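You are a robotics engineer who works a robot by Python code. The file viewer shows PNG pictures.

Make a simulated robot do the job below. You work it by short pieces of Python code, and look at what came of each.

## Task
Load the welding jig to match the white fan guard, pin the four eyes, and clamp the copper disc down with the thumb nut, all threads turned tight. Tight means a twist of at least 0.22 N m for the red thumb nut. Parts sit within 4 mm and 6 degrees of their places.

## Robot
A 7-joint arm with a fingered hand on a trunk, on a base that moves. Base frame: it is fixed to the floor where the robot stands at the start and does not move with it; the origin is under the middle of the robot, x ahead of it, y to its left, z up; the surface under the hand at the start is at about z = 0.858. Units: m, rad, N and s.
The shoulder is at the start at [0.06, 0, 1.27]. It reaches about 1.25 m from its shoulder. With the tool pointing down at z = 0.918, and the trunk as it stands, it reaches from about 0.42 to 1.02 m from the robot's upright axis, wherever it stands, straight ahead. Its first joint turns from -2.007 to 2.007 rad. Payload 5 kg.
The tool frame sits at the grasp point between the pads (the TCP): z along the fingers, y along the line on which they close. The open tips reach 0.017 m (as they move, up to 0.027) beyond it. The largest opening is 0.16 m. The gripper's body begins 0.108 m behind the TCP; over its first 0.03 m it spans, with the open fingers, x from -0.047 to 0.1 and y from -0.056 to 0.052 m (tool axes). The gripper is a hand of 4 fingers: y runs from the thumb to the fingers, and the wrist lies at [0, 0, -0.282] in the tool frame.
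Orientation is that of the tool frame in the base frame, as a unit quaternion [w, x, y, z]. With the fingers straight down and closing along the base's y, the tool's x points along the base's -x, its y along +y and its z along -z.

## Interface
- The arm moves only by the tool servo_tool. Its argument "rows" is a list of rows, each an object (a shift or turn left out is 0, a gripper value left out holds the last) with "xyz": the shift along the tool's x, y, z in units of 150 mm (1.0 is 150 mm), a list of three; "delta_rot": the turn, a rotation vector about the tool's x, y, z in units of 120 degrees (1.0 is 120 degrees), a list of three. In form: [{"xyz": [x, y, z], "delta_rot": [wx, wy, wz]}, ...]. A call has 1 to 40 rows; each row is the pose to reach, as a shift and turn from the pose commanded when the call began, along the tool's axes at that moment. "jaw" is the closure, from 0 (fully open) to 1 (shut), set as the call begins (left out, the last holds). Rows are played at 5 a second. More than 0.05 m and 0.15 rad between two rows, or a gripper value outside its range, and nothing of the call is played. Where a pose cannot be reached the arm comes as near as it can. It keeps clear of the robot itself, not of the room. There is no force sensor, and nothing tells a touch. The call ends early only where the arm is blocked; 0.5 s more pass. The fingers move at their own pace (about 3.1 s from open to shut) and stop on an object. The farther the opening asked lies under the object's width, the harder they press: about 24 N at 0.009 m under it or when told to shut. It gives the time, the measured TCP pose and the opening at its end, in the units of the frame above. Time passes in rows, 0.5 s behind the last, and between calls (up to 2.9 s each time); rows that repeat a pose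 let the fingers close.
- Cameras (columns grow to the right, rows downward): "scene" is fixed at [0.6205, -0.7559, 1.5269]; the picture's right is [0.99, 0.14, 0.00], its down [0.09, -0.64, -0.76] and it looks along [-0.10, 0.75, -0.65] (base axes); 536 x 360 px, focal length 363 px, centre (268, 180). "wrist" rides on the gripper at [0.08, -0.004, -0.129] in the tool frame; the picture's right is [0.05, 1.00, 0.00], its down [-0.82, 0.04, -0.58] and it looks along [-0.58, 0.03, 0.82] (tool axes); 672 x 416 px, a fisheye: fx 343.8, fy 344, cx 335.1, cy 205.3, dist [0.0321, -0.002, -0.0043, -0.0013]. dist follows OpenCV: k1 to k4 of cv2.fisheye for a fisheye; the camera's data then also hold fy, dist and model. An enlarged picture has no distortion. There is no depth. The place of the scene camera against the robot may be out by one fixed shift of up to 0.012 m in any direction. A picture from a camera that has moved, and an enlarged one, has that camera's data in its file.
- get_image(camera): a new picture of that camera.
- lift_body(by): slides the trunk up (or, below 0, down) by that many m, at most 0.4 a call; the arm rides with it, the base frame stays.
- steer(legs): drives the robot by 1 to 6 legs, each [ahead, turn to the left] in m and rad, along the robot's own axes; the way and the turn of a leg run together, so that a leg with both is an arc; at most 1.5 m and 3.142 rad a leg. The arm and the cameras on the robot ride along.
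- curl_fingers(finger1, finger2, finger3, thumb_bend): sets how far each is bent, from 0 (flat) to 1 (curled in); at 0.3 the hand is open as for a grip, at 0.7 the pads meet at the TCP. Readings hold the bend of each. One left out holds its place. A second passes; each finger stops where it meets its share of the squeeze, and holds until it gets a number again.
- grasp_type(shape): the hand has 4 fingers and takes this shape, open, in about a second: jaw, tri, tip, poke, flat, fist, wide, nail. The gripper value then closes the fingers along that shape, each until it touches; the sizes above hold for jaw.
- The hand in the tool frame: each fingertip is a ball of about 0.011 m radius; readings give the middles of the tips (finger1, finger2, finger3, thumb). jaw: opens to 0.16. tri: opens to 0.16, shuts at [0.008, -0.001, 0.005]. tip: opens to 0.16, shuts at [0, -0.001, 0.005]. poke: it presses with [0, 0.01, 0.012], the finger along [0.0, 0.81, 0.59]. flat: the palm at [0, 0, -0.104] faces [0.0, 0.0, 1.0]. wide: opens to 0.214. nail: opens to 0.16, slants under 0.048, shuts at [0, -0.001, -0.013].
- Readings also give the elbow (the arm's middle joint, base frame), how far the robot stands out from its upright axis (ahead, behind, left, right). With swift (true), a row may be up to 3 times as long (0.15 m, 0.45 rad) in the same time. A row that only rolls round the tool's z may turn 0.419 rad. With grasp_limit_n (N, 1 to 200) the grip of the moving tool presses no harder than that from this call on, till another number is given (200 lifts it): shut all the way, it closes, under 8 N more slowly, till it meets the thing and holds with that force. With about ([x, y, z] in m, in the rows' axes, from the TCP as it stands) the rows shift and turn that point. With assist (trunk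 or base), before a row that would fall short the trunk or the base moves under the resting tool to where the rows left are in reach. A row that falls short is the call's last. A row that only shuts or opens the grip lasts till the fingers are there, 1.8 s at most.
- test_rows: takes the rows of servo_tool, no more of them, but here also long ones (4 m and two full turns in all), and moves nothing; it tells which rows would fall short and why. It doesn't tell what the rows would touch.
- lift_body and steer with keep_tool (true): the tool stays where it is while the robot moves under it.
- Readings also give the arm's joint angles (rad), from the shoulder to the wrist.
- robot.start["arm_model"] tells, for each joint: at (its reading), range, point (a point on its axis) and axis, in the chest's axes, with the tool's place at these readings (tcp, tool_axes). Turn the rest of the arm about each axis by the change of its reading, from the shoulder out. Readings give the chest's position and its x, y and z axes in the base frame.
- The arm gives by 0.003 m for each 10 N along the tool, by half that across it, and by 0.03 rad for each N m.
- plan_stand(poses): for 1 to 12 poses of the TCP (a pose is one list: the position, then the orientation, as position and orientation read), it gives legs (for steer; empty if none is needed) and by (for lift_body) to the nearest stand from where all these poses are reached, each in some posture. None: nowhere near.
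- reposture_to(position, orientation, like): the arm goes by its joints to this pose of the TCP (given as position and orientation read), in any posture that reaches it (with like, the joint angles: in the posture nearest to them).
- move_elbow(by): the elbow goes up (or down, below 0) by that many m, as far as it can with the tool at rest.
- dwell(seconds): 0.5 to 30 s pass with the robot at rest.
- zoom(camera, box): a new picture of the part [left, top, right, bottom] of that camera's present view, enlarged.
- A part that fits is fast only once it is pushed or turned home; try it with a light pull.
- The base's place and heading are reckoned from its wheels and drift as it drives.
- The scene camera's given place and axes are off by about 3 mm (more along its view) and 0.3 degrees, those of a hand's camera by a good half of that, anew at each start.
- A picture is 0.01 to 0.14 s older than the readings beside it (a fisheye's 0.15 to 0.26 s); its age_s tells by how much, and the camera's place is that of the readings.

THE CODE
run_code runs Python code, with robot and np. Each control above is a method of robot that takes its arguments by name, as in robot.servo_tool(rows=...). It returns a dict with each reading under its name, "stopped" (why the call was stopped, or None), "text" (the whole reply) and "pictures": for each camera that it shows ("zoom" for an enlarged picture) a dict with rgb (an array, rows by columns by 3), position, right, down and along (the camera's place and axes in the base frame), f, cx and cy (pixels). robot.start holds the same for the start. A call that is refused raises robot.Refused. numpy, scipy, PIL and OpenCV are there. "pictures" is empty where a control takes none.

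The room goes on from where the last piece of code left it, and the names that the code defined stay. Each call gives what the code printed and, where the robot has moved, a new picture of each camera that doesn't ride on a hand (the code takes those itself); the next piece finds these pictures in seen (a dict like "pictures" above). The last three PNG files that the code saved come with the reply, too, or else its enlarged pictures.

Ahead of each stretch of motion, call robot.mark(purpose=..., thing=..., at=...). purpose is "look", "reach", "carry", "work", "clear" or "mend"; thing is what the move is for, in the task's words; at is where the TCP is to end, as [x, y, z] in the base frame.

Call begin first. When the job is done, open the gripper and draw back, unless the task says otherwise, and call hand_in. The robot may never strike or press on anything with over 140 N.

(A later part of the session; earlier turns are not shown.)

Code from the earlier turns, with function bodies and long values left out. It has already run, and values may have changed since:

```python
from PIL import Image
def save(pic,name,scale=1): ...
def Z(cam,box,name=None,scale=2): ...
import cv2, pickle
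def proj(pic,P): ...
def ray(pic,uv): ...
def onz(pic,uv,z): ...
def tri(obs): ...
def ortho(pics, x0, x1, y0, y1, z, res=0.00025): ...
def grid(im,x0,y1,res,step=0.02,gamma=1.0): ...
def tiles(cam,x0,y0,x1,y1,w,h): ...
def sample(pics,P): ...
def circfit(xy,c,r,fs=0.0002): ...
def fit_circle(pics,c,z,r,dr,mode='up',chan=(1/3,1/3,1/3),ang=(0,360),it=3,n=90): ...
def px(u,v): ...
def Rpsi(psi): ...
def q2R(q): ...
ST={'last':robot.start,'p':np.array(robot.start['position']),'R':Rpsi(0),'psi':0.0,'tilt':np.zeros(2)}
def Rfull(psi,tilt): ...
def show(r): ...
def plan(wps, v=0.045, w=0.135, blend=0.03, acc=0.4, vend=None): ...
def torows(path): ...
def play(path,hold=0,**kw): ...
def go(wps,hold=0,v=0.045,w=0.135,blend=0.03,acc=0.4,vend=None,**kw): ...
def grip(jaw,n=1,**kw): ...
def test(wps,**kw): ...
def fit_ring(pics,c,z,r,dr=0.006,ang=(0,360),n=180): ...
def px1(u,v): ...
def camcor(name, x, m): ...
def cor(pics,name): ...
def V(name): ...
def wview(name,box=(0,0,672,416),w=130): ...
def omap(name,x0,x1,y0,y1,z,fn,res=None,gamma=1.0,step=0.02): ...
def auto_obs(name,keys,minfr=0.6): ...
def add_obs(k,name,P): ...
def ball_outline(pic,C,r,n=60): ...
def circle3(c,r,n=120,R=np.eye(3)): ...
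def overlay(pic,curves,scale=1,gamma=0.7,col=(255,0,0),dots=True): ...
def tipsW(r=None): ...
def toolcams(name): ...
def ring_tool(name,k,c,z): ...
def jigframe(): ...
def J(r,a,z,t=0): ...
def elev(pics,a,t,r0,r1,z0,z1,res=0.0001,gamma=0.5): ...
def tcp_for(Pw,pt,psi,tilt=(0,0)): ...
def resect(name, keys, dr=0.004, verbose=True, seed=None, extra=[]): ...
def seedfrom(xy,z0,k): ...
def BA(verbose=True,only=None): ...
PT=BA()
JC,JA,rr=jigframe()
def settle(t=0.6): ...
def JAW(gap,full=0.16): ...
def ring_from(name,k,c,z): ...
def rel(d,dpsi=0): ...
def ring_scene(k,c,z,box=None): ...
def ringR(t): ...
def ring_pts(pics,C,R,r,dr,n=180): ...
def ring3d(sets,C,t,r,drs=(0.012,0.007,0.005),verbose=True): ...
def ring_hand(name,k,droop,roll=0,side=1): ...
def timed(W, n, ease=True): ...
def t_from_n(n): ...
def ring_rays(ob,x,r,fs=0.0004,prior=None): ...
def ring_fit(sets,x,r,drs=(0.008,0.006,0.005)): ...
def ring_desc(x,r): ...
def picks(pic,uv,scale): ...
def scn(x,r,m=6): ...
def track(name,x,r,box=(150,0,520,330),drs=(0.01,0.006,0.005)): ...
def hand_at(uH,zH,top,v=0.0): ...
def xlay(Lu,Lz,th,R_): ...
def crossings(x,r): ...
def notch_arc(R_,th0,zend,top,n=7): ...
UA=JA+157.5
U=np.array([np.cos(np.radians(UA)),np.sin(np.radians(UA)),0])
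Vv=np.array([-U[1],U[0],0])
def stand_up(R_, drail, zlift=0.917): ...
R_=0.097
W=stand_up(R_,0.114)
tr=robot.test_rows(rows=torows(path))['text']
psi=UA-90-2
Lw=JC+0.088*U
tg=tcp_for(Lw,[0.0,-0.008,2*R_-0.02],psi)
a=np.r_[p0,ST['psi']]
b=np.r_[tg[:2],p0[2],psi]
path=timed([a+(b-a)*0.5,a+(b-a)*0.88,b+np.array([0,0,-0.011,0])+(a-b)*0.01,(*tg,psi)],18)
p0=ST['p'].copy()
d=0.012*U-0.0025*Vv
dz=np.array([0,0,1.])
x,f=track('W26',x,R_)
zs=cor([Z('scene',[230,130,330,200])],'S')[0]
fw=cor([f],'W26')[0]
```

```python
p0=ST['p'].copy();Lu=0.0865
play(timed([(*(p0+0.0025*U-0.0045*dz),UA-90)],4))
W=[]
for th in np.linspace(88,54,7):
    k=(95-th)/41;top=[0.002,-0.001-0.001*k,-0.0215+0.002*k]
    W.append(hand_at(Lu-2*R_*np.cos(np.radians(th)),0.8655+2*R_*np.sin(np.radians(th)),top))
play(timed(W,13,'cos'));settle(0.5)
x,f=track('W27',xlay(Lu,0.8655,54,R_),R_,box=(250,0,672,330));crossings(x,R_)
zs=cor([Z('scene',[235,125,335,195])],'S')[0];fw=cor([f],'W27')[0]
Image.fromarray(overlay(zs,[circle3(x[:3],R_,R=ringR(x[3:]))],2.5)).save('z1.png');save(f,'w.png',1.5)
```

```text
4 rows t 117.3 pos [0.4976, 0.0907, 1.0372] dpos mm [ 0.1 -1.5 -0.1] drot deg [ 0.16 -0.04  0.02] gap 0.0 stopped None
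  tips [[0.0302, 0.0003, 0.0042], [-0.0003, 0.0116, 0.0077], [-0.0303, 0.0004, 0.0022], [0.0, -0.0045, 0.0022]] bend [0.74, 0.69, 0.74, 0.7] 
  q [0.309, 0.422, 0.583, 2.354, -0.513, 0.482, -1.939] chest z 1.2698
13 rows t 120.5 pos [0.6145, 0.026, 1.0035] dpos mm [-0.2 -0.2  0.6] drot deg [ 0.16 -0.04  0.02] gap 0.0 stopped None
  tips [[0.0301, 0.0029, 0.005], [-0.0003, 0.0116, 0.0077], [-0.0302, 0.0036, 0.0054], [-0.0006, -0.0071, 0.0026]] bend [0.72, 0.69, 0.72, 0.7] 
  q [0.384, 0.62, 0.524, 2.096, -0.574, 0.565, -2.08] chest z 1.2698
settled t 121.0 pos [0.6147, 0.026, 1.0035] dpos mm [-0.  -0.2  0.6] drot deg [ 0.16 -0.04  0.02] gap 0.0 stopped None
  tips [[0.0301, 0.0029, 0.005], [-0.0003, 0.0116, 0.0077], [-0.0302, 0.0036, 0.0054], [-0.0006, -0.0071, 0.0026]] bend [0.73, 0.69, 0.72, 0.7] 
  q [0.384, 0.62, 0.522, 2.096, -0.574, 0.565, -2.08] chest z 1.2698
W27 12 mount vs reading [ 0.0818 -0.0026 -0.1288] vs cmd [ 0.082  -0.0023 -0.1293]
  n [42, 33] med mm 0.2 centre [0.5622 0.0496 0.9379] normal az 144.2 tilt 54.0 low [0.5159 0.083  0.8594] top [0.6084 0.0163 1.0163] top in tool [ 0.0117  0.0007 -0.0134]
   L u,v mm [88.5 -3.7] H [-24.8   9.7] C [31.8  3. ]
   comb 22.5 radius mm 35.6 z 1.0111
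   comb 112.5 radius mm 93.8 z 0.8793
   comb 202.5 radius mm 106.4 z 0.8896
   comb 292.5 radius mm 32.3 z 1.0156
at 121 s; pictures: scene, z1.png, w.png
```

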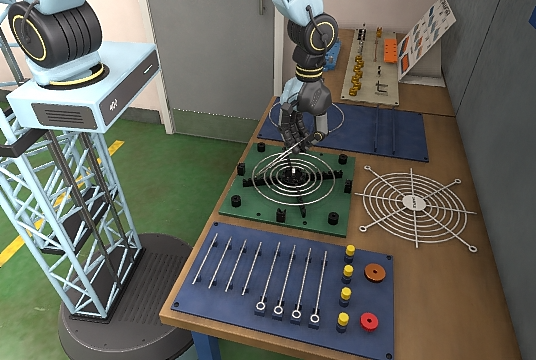

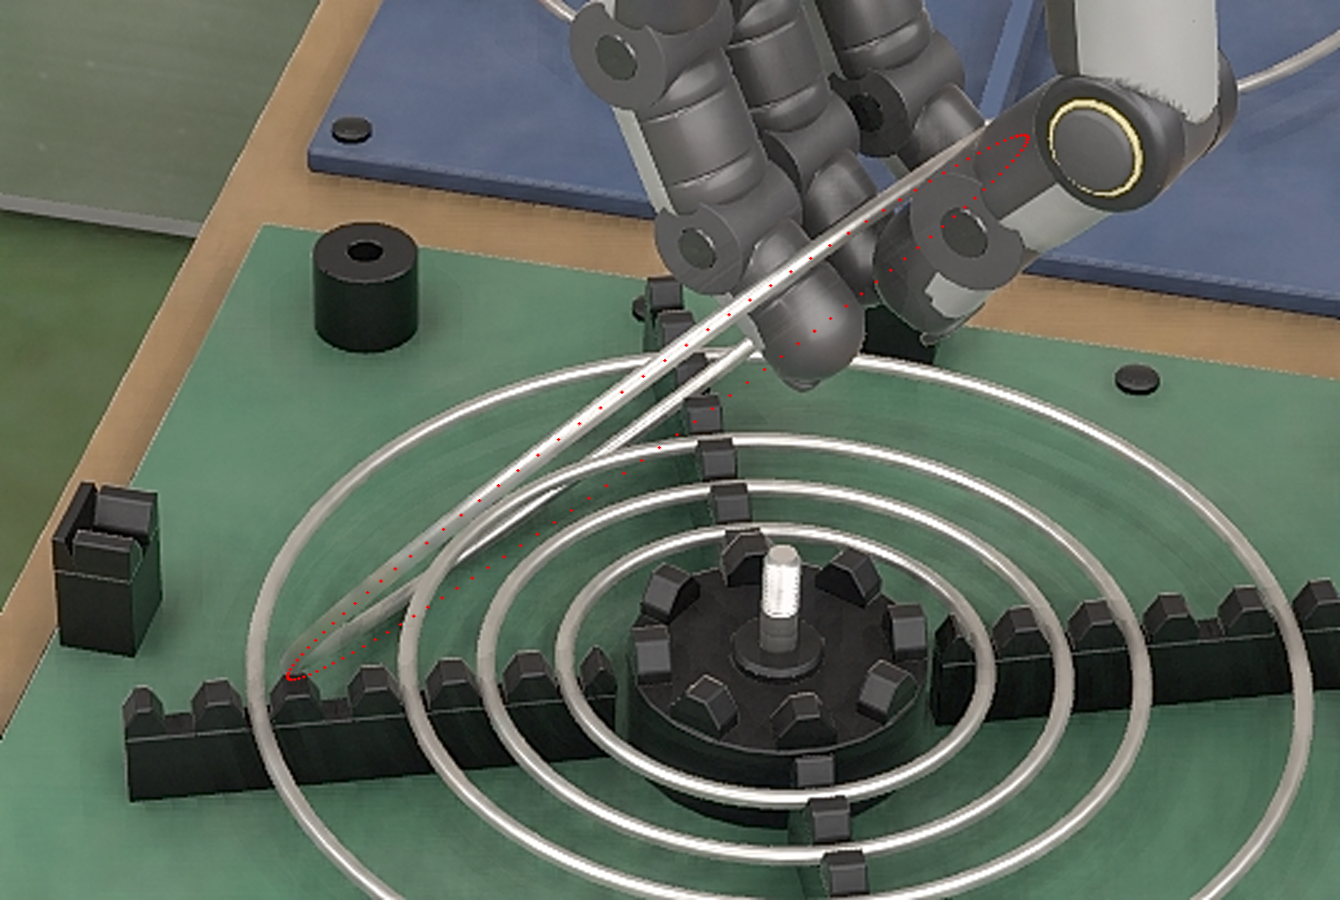

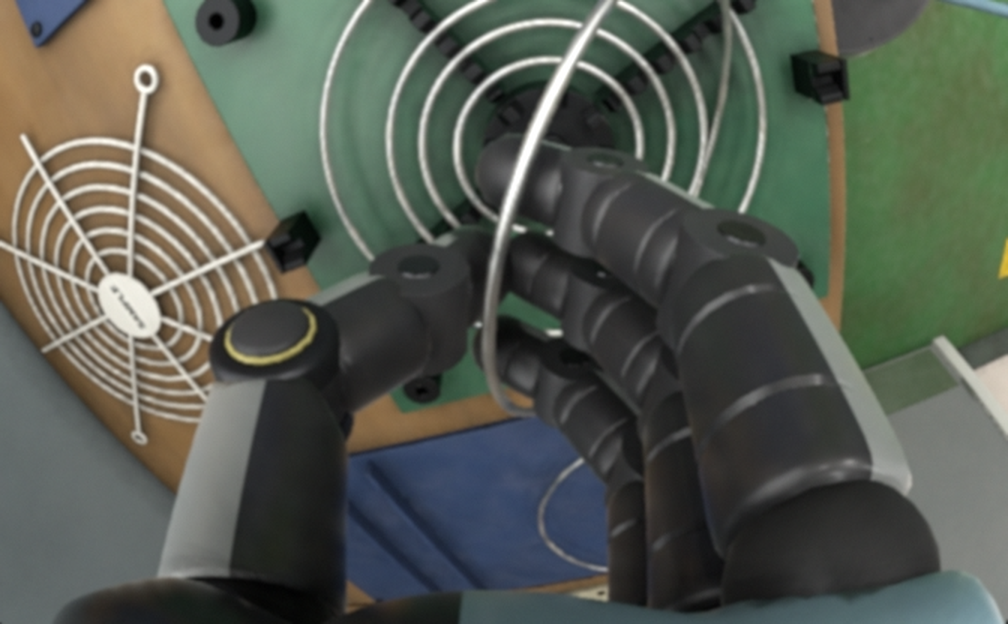

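```python
zw=cor([Z('wrist',[420,0,530,110])],'W27')[0];Image.fromarray(overlay(zw,[],1.5,0.6)).save('z2.png')
ob=[picks(zs,[(975,131),(900,185),(800,260),(700,335),(600,412),(500,488),(400,568),(330,627),(288,668),(330,643),(390,606),(520,514),(640,428),(735,353)],2.5),
    picks(fw,[(605,8),(570,62),(535,135),(508,215),(492,300),(490,360),(503,400),(725,30),(723,90),(712,150)],1.5)]
x,e=ring_rays(ob,xlay(Lu,0.8655,54,R_),R_,0.002);print(e);L,H,n=ring_desc(x,R_);crossings(x,R_);print((L-JC)@U,(L-JC)@Vv)
Image.fromarray(overlay(zs,[circle3(x[:3],R_,R=ringR(x[3:]))],2.5)).save('z1.png')
Image.fromarray(overlay(zw,[circle3(x[:3],R_,R=ringR(x[3:]))]+[np.array([J(0.097,202.5,0.8823,t) for t in np.linspace(-0.004,0.004,9)])],1.5,0.6)).save('z2.png')
```

```text
0.0002935284496521362
centre [0.5613 0.052  0.941 ] normal az 146.7 tilt 52.8 low [0.5123 0.0842 0.8637] top [0.6103 0.0199 1.0183] top in tool [ 0.0076  0.0008 -0.0153]
   comb 22.5 radius mm 34.2 z 1.0145
   comb 112.5 radius mm 99.0 z 0.886
   comb 202.5 radius mm 106.2 z 0.8932
   comb 292.5 radius mm 32.0 z 1.017
0.0922115576870737 -0.0029906364778347415
at 121 s; pictures: z1.png, z2.png
```

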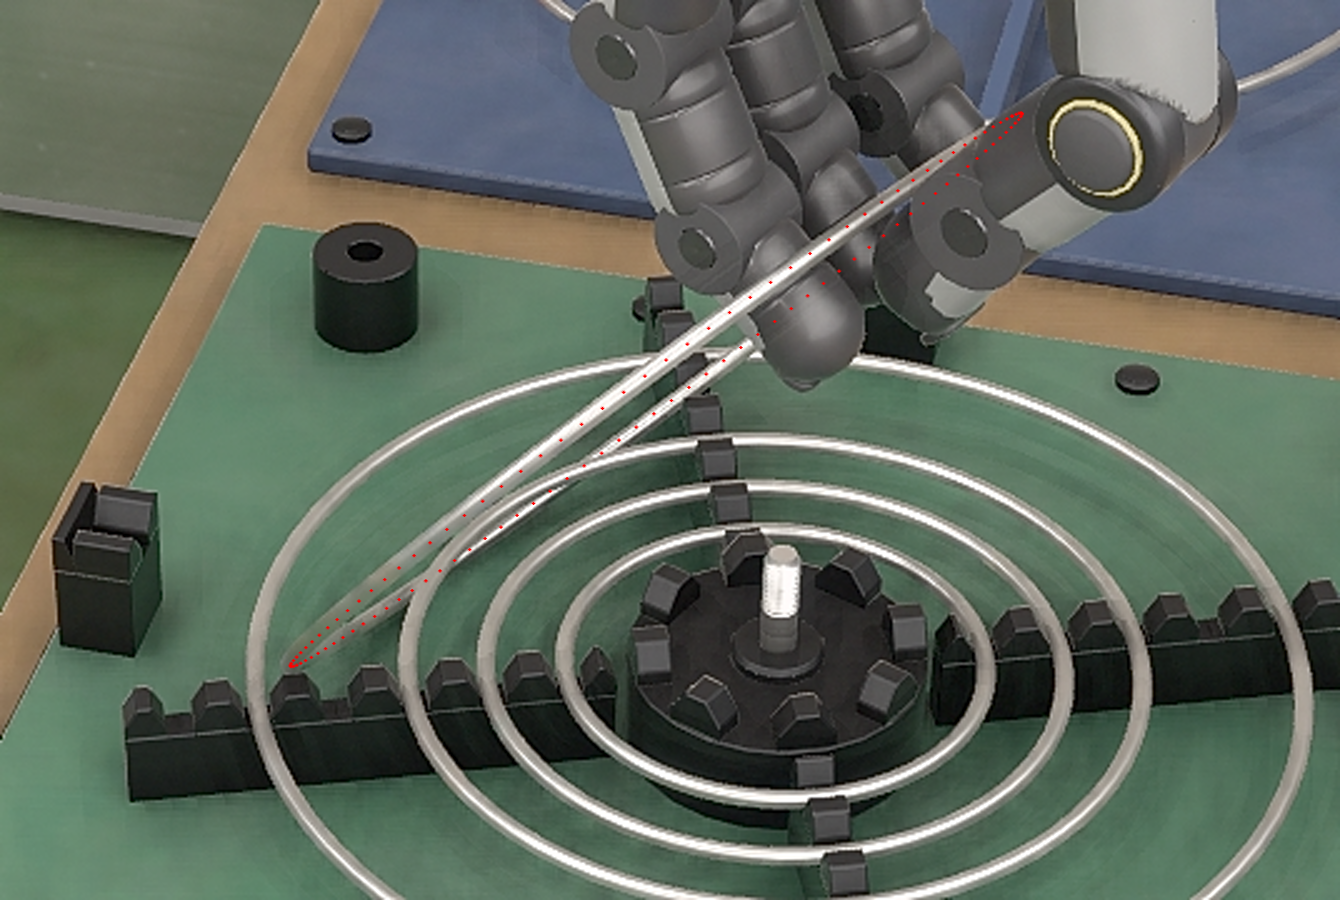

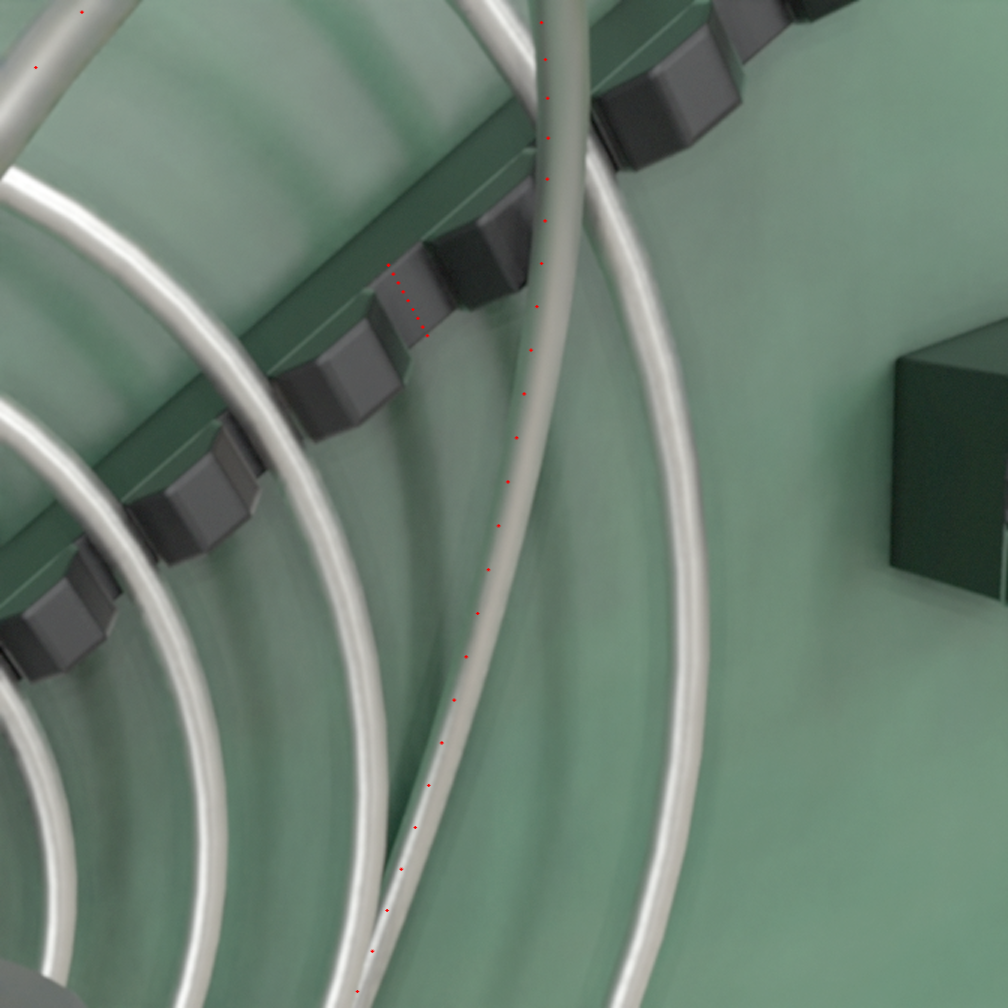

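```python
robot.mark(purpose='mend',thing='fourth ring',at=list(ST['p']-0.006*U))
p0=ST['p'].copy()
play(timed([(*(p0-0.0065*U-0.003*Vv+0.001*dz),UA-90+1)],5));settle(0.5)
f=wview('W28',box=(250,0,672,330));fw=cor([f],'W28')[0];save(f,'w.png',1.5)
zw=cor([Z('wrist',[420,0,530,110])],'W28')[0]
Image.fromarray(overlay(zw,[np.array([J(0.097,202.5,0.8823,t) for t in np.linspace(-0.004,0.004,9)])],1.5,0.6)).save('z2.png')
zs=cor([Z('scene',[235,125,335,195])],'S')[0];Image.fromarray(overlay(zs,[],2.5)).save('z1.png')
```

```text
5 rows t 122.5 pos [0.6224, 0.0247, 1.003] dpos mm [ 0.6 -0.9 -0.9] drot deg [0.1  0.06 0.19] gap 0.0 stopped None
  tips [[0.0294, -0.004, 0.0027], [0.0003, 0.0096, 0.0087], [-0.0291, -0.0022, 0.0031], [-0.0012, -0.0044, 0.0036]] bend [0.75, 0.69, 0.74, 0.7] 
  q [0.386, 0.63, 0.527, 2.077, -0.576, 0.579, -2.096] chest z 1.2698
settled t 123.0 pos [0.6225, 0.0247, 1.003] dpos mm [ 0.7 -0.9 -0.9] drot deg [0.1  0.06 0.19] gap 0.0 stopped None
  tips [[0.0294, -0.004, 0.0027], [0.0002, 0.0113, 0.0092], [-0.0296, -0.0029, 0.003], [-0.0012, -0.0044, 0.0036]] bend [0.75, 0.69, 0.75, 0.7] 
  q [0.386, 0.63, 0.527, 2.077, -0.578, 0.579, -2.096] chest z 1.2698
W28 12 mount vs reading [ 0.0787 -0.0041 -0.1298] vs cmd [ 0.0791 -0.0046 -0.129 ]
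at 123 s; pictures: scene, w.png, z2.png, z1.png
```

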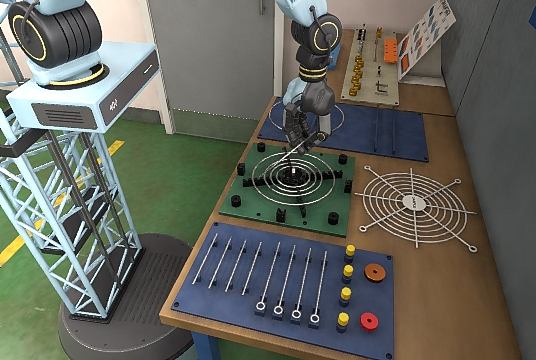

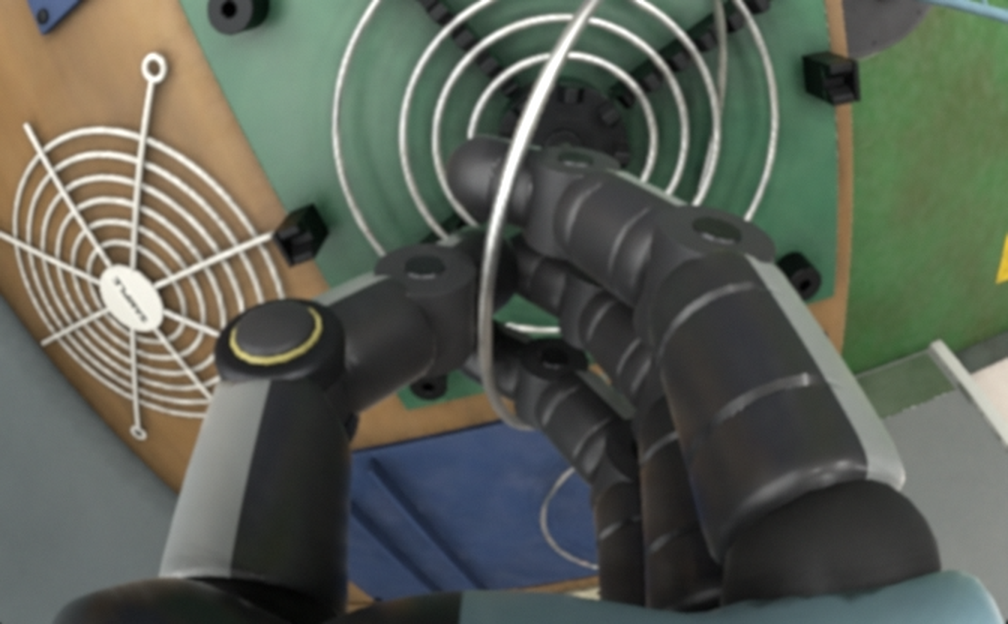

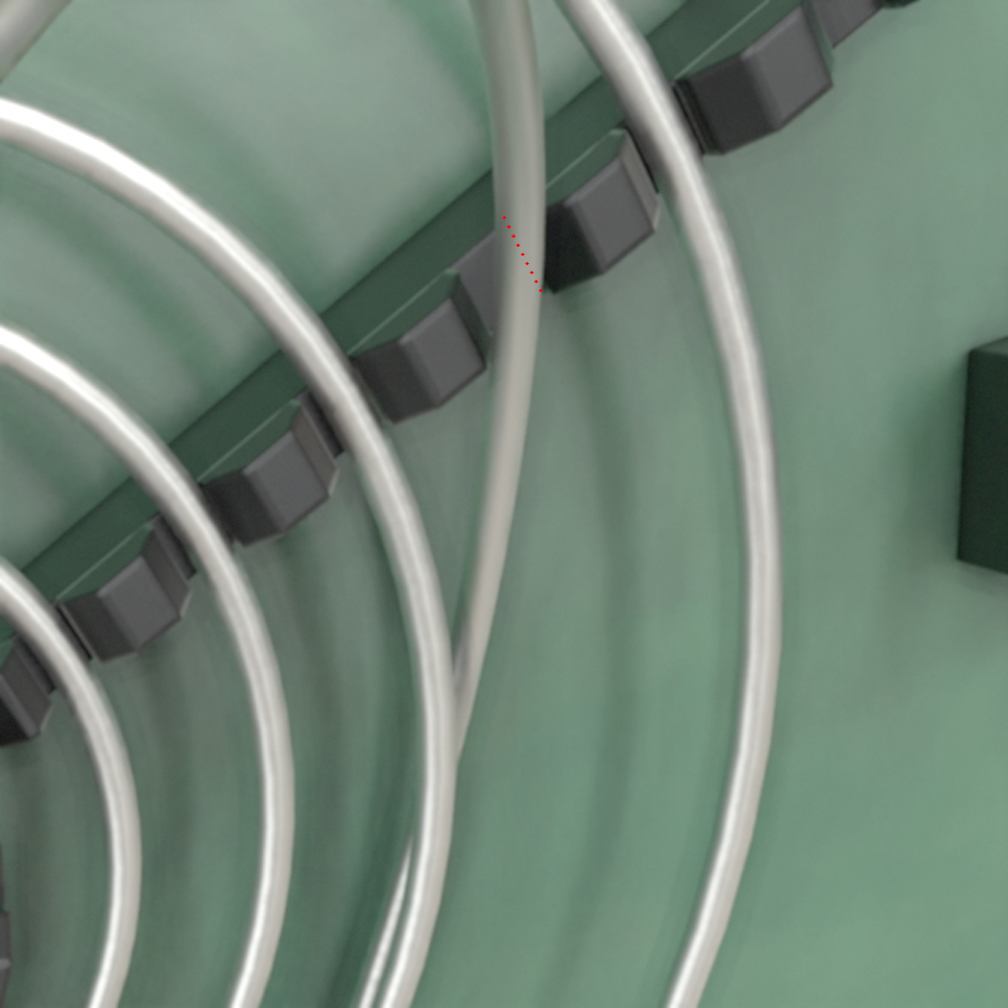

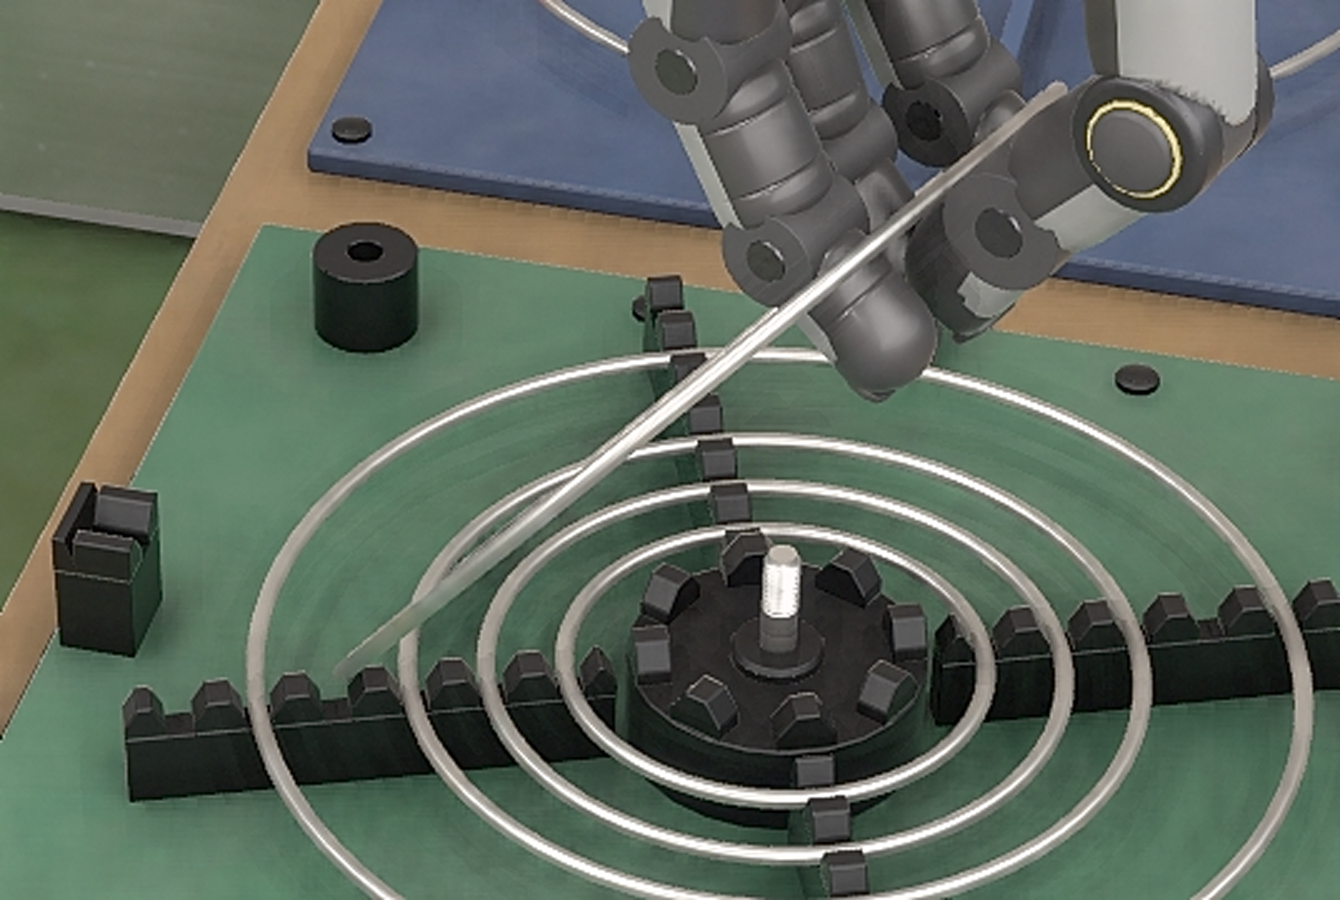

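```python
ob=[picks(zs,[(1050,94),(950,178),(850,262),(750,345),(650,428),(450,588),(380,640),(345,668)],2.5),
    picks(fw,[(588,8),(553,65),(520,145),(497,225),(486,310),(488,375),(505,415),(720,10),(723,60),(720,110)],1.5),
    picks(zw,[(500,10),(519,150),(520,300),(503,470),(480,620),(392,920)],1.5)]
x,e=ring_rays(ob,xlay(Lu,0.8655,52,R_),R_,0.002);print(e);L,H,n=ring_desc(x,R_);crossings(x,R_);print((L-JC)@U,(L-JC)@Vv,(H-JC)@U,(H-JC)@Vv)
Image.fromarray(overlay(fw,[circle3(x[:3],R_,R=ringR(x[3:]))],1.5)).save('w.png')
```

```text
0.00019935087929810746
centre [0.5726 0.0508 0.9474] normal az 150.6 tilt 52.5 low [0.5212 0.0798 0.8704] top [0.6241 0.0219 1.0243] top in tool [ 0.0022 -0.0037 -0.0204]
   comb 22.5 radius mm 46.8 z 1.0205
   comb 112.5 radius mm 95.1 z 0.8892
   comb 202.5 radius mm 92.3 z 0.8927
   comb 292.5 radius mm 44.9 z 1.0192
0.08229661869884261 -0.0034383533751288593 -0.03576300274258647 -0.002820739727285265
at 123 s; pictures: w.png
```

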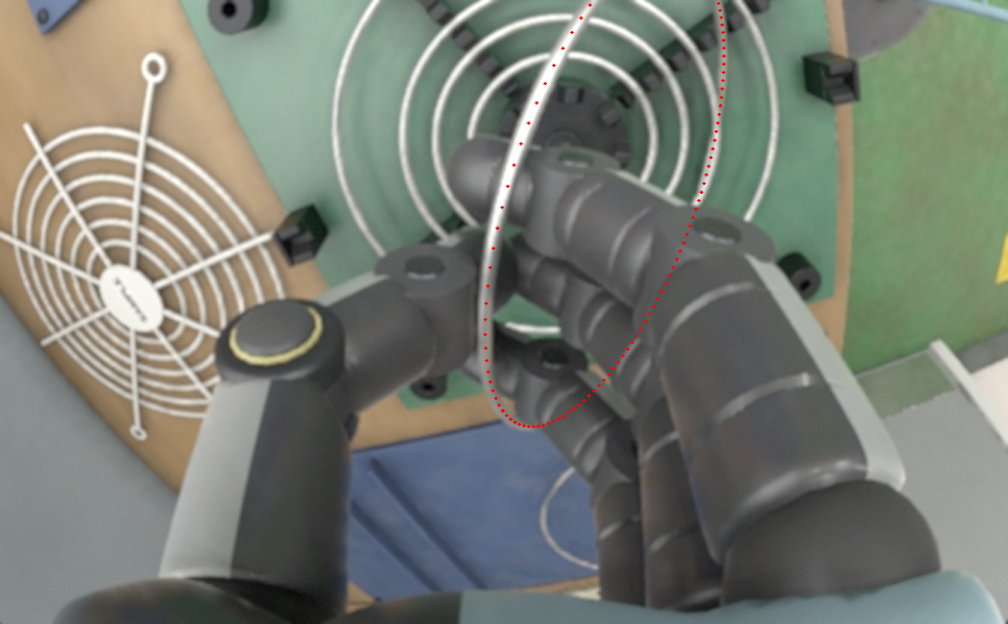

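```python
def lay_path(R_,th0,zend,top,n=8,v=0.0):
    A=1.7071*R_;the=np.degrees(np.arcsin((zend-top[2]-0.8823)/A));W=[]
    for th in np.radians(np.linspace(th0,the,n)):
        W.append(hand_at(0.7071*R_-A*np.cos(th),max(0.8823+A*np.sin(th),0.8655+2*R_*np.sin(th)),top,v))
    return W
robot.mark(purpose='carry',thing='fourth ring',at=list(JC-0.095*U+np.array([0,0,0.024])))
W=lay_path(R_,47,0.9085,[0.002,-0.002,-0.0195]);print(np.round(W,4))
play(timed(W,13,'cos'));settle(0.5)
f=wview('W29',box=(250,0,672,330));fw=cor([f],'W29')[0];save(f,'w.png',1.5)
zs=cor([Z('scene',[243,138,343,208])],'S')[0]
th=15;xe=xlay(R_*(0.7071+0.2929*np.cos(np.radians(th))),0.8823-0.2929*R_*np.sin(np.radians(th)),th,R_)
Image.fromarray(overlay(zs,[circle3(xe[:3],R_,R=ringR(xe[3:]))],2.5)).save('z1.png')
```

```text
[[ 6.29400e-01  1.80000e-02  9.87900e-01  6.19434e+01]
 [ 6.37200e-01  1.36000e-02  9.77300e-01  6.19434e+01]
 [ 6.44500e-01  9.60000e-03  9.65800e-01  6.19434e+01]
 [ 6.51000e-01  5.90000e-03  9.54700e-01  6.19434e+01]
 [ 6.56900e-01  2.70000e-03  9.43800e-01  6.19434e+01]
 [ 6.62000e-01 -1.00000e-04  9.32400e-01  6.19434e+01]
 [ 6.66300e-01 -2.50000e-03  9.20600e-01  6.19434e+01]
 [ 6.69800e-01 -4.50000e-03  9.08500e-01  6.19434e+01]]
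13 rows t 126.1 pos [0.6696, -0.0062, 0.9088] dpos mm [-0.2 -1.7  0.3] drot deg [0.1  0.06 0.19] gap 0.0 stopped None
  tips [[0.0304, 0.0022, 0.0047], [0.0001, 0.0117, 0.009], [-0.0299, 0.0032, 0.0051], [0.0005, -0.0063, 0.0043]] bend [0.73, 0.69, 0.73, 0.7] 
  q [0.342, 0.834, 0.422, 1.941, -0.674, 0.51, -2.089] chest z 1.2698
settled t 126.7 pos [0.6695, -0.0062, 0.9089] dpos mm [-0.3 -1.7  0.4] drot deg [0.1  0.06 0.19] gap 0.0 stopped None
  tips [[0.0299, -0.0067, 0.0022], [-0.0011, 0.0128, 0.0091], [-0.0299, -0.0057, 0.0009], [0.0001, -0.0029, 0.0029]] bend [0.76, 0.68, 0.76, 0.7] 
  q [0.342, 0.834, 0.422, 1.941, -0.674, 0.51, -2.087] chest z 1.2698
W29 12 mount vs reading [ 0.0794 -0.0035 -0.1284] vs cmd [ 0.0809 -0.0036 -0.1289]
at 127 s; pictures: scene, w.png, z1.png
```

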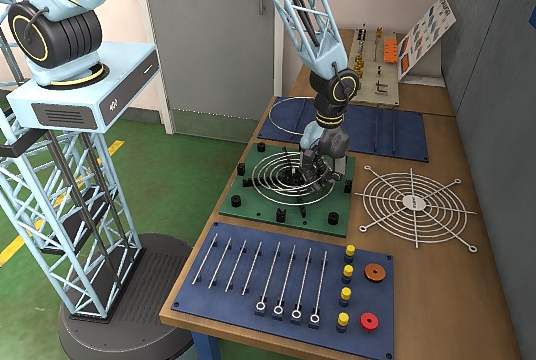

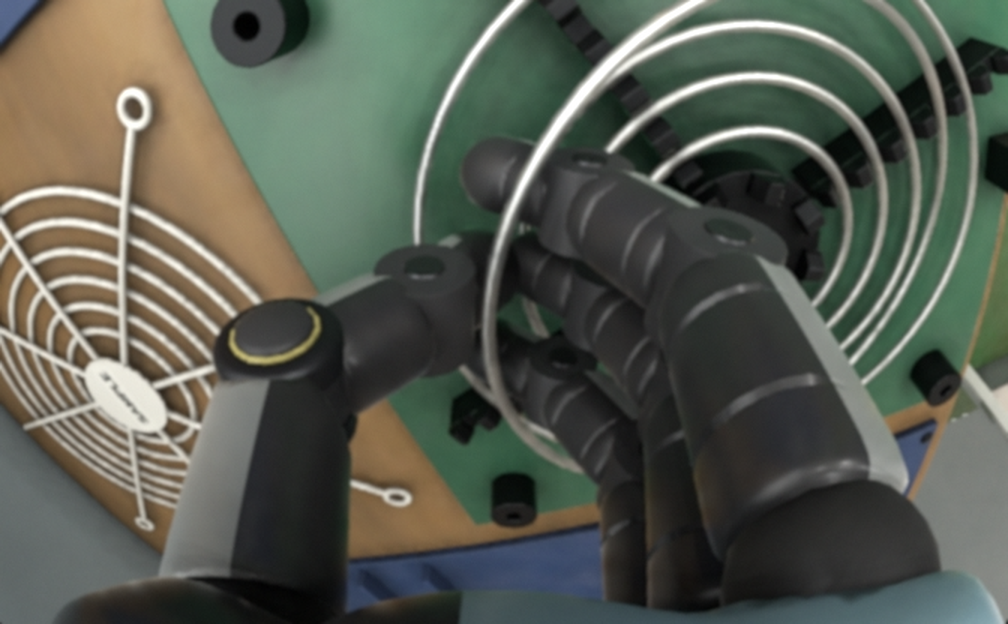

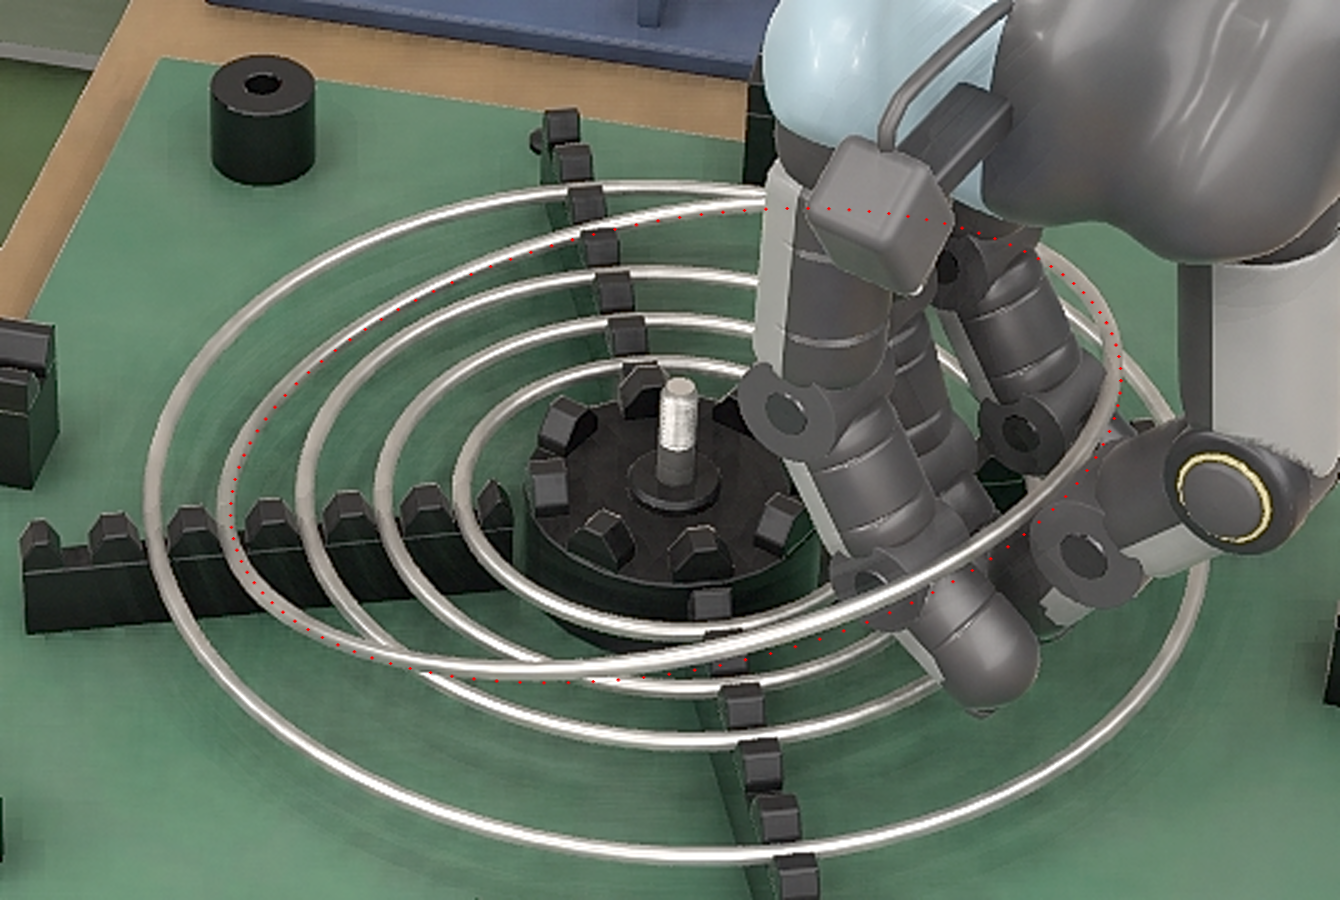

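```python
robot.mark(purpose='clear',thing='fourth ring',at=list(ST['p']))
tg=ST['p']-0.005*U-0.002*dz
play(timed([(*tg,ST['psi'])],5),jaw=JAW(0.017,0.214))
settle(0.5)
for k in (3,4,5): ring_scene(k,JC,0.8823)
z=Z('scene',[243,138,343,208],'z1.png',2.5)
c6=ring_scene(6,PT['R6'],0.8766,(262,92,350,142))[0]
```

```text
5 rows t 129.1 pos [0.6732, -0.0069, 0.9076] dpos mm [-0.9  0.   1.1] drot deg [0.1  0.06 0.19] gap 0.0177 stopped None
  tips [[0.0299, 0.0197, 0.0071], [0.0002, 0.0199, 0.0055], [-0.0301, 0.0189, 0.0057], [0.0004, -0.0205, 0.0039]] bend [0.66, 0.66, 0.66, 0.65] 
  q [0.344, 0.843, 0.422, 1.929, -0.674, 0.515, -2.094] chest z 1.2698
settled t 129.6 pos [0.6731, -0.0068, 0.9076] dpos mm [-1.   0.1  1.1] drot deg [0.1  0.06 0.19] gap 0.0177 stopped None
  tips [[0.0299, 0.0197, 0.0071], [0.0002, 0.0199, 0.0055], [-0.0301, 0.0189, 0.0057], [0.0004, -0.0205, 0.0039]] bend [0.66, 0.66, 0.66, 0.65] 
  q [0.344, 0.841, 0.422, 1.929, -0.674, 0.515, -2.094] chest z 1.2698
ring 3 in scene [0.5908 0.0374 0.8823] r 0.08 n 109 e 0.09 d mm [-0.6  0.6]
ring 4 in scene [0.5922 0.0368 0.8823] r 0.097 n 112 e 0.06 d mm [0.8 0. ]
ring 5 in scene [0.5915 0.0375 0.8823] r 0.114 n 113 e 0.05 d mm [0.1 0.7]
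ring 6 in scene [0.6082 0.3952 0.8766] r 0.1303 n 44 e 0.1 d mm [-0.4 -0.6]
at 130 s; pictures: scene, z1.png
```

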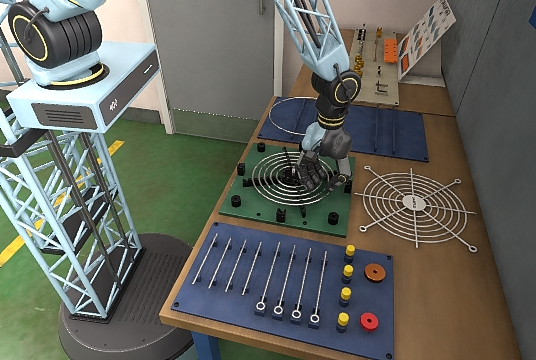

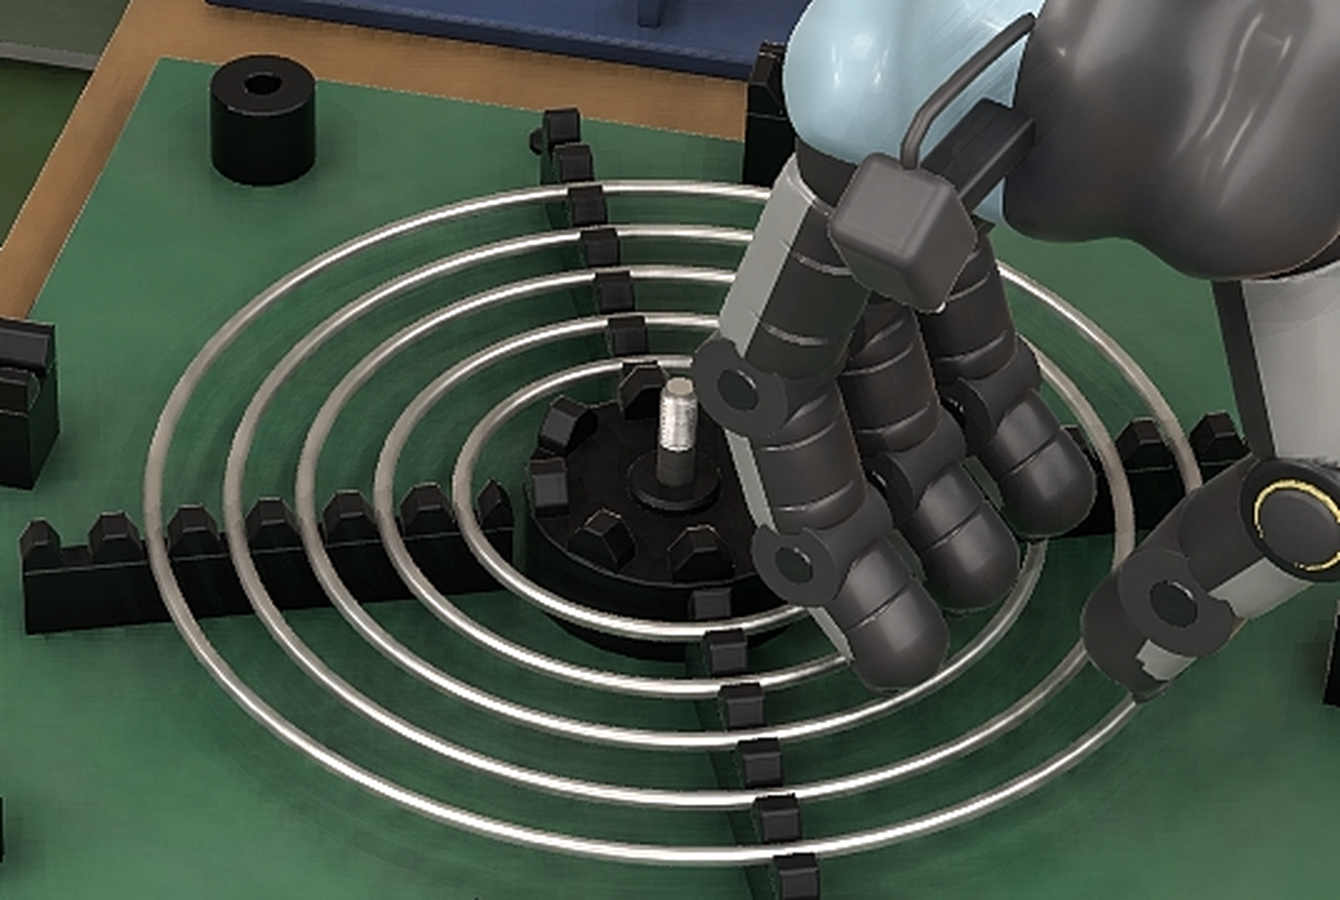

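```python
def jview(pics,a,r0,r1,t0,t1,z,res=0.0001,gamma=0.5,lab=0.005):
    rs=np.arange(r0,r1,res);ts=np.arange(t1,t0,-res);Rr,Tt=np.meshgrid(rs,ts);an=np.radians(JA+a)
    P=np.stack([JC[0]+Rr*np.cos(an)-Tt*np.sin(an),JC[1]+Rr*np.sin(an)+Tt*np.cos(an),np.full_like(Rr,z)],-1)
    im=np.nan_to_num(sample(pics,P));im=np.ascontiguousarray((255*(im/255)**gamma).astype(np.uint8))
    for r in np.arange(np.ceil(r0/lab)*lab,r1,lab):
        u=int(round((r-r0)/res));cv2.line(im,(u,0),(u,8),(255,255,0),1);cv2.putText(im,'%d'%round(r*1e3),(u-10,20),0,0.35,(255,255,0),1)
    for t in np.arange(np.ceil(t0/lab)*lab,t1,lab):
        v=int(round((t1-t)/res));cv2.line(im,(0,v),(8,v),(255,255,0),1);cv2.putText(im,'%d'%round(t*1e3),(10,v+4),0,0.35,(255,255,0),1)
    return im
r1=[jview(V('W6'),270,0.13,0.18,-0.02,0.02,z) for z in (0.8635,0.884,0.893)]
r2=[jview(V('W0'),270,0.13,0.18,-0.02,0.02,z) for z in (0.8635,0.884,0.893)]
r3=[jview(V('S'),270,0.13,0.18,-0.02,0.02,z) for z in (0.8635,0.884,0.893)]
Image.fromarray(np.vstack([np.hstack(r) for r in (r1,r2,r3)])).save('z1.png')
r1=[jview(V('W0'),0,-0.04,0.04,-0.04,0.04,0.884),jview(V('W6'),0,-0.04,0.04,-0.04,0.04,0.884)]
Image.fromarray(np.hstack(r1)).save('z2.png')
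```

```text
at 130 s; pictures: z1.png, z2.png
```

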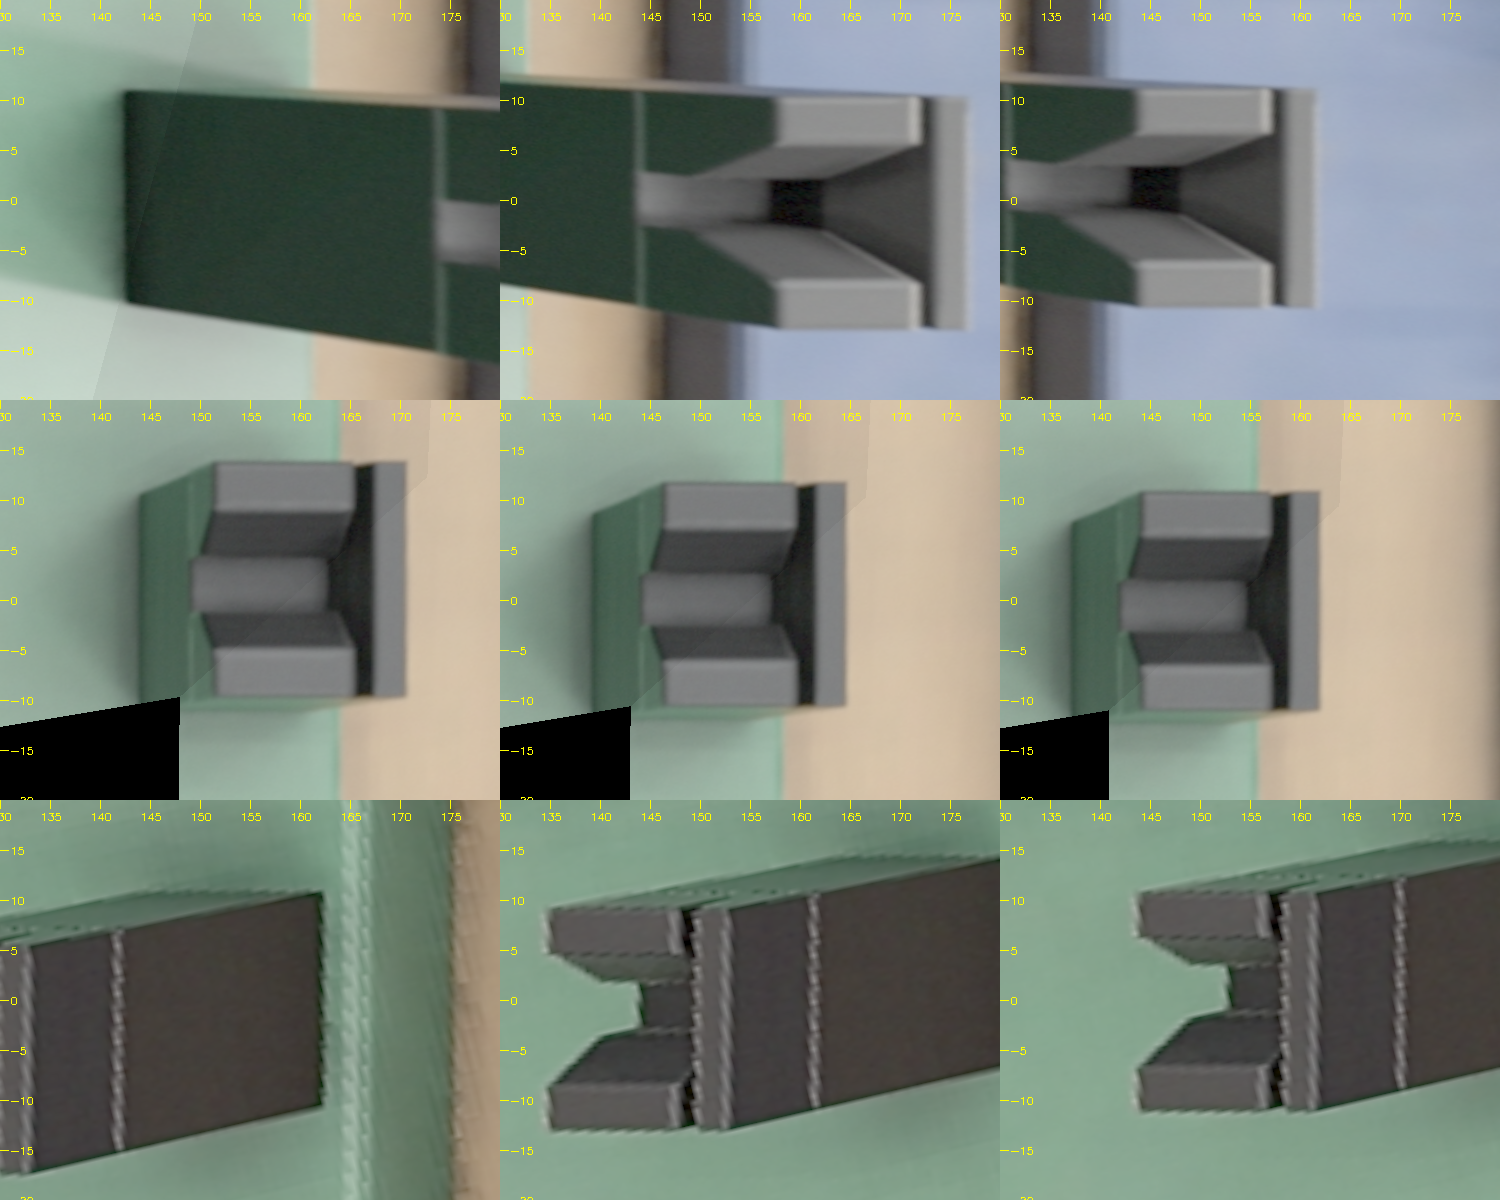

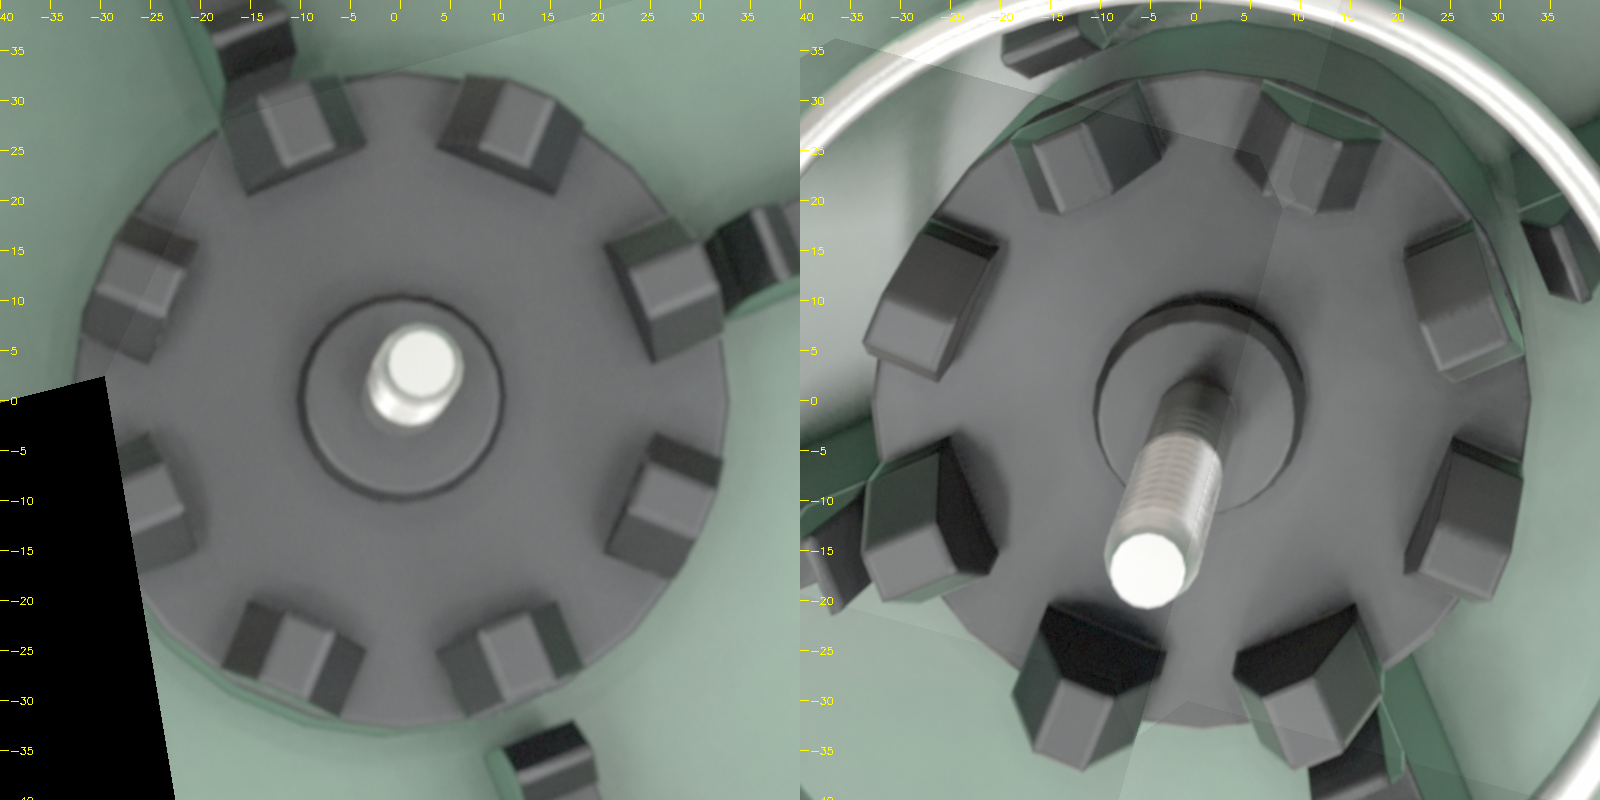

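```python
c6=np.array([0.6088,0.3955,0.8766])
u=np.array([np.cos(np.radians(173.5)),np.sin(np.radians(173.5))]);q=c6[:2]+u*(0.131-0.002)
robot.mark(purpose='reach',thing='largest ring',at=[q[0],q[1],0.879])
p0=ST['p'].copy()
wp=[(p0[0],p0[1],0.96,ST['psi']-5),(q[0],q[1],0.96,-93),(q[0],q[1],0.908,-96.5)]
test(wp,vend=0.25,blend=0.035)
go(wp,vend=0.25,blend=0.035);settle(0.5)
f=wview('W30');save(f,'w.png',1.5)
ring_from('W30',6,c6,0.8766)
z=Z('scene',[245,145,345,212],'z1.png',2)
```

```text
every row is in reach
fingertips at the last pose, as now bent (base frame): [[0.503, 0.437, 0.902], [0.499, 0.407, 0.902], [0.495, 0.378, 0.902], [0.46, 0.412, 0.904]]
24 rows t 134.9 pos [0.4801, 0.4109, 0.9071] dpos mm [-0.5  0.8 -0.9] drot deg [-0.07  0.25 -0.01] gap 0.0177 stopped None
  tips [[0.0299, 0.0197, 0.0071], [0.0002, 0.0199, 0.0055], [-0.0301, 0.0189, 0.0057], [0.0004, -0.0205, 0.0039]] bend [0.66, 0.66, 0.66, 0.65] 
  q [-0.939, 0.773, -0.202, 2.004, 0.372, 0.396, 0.562] chest z 1.2697
settled t 135.4 pos [0.4803, 0.4109, 0.9069] dpos mm [-0.3  0.8 -1.1] drot deg [-0.15  0.17 -0.01] gap 0.0177 stopped None
  tips [[0.0299, 0.0197, 0.0071], [0.0002, 0.0199, 0.0055], [-0.0301, 0.0189, 0.0057], [0.0004, -0.0205, 0.0039]] bend [0.66, 0.66, 0.66, 0.65] 
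  q [-0.939, 0.773, -0.202, 2.002, 0.372, 0.398, 0.562] chest z 1.2697
W30 24 mount vs reading [ 0.0805 -0.0058 -0.1294] vs cmd [ 0.0809 -0.0066 -0.1285]
ring 6 [0.6085 0.3964 0.8774] n 76 e 0.07 d mm [-0.3  0.9  0.8] in tool [-0.0008  0.1306  0.0296]
at 135 s; pictures: scene, w.png, z1.png
```

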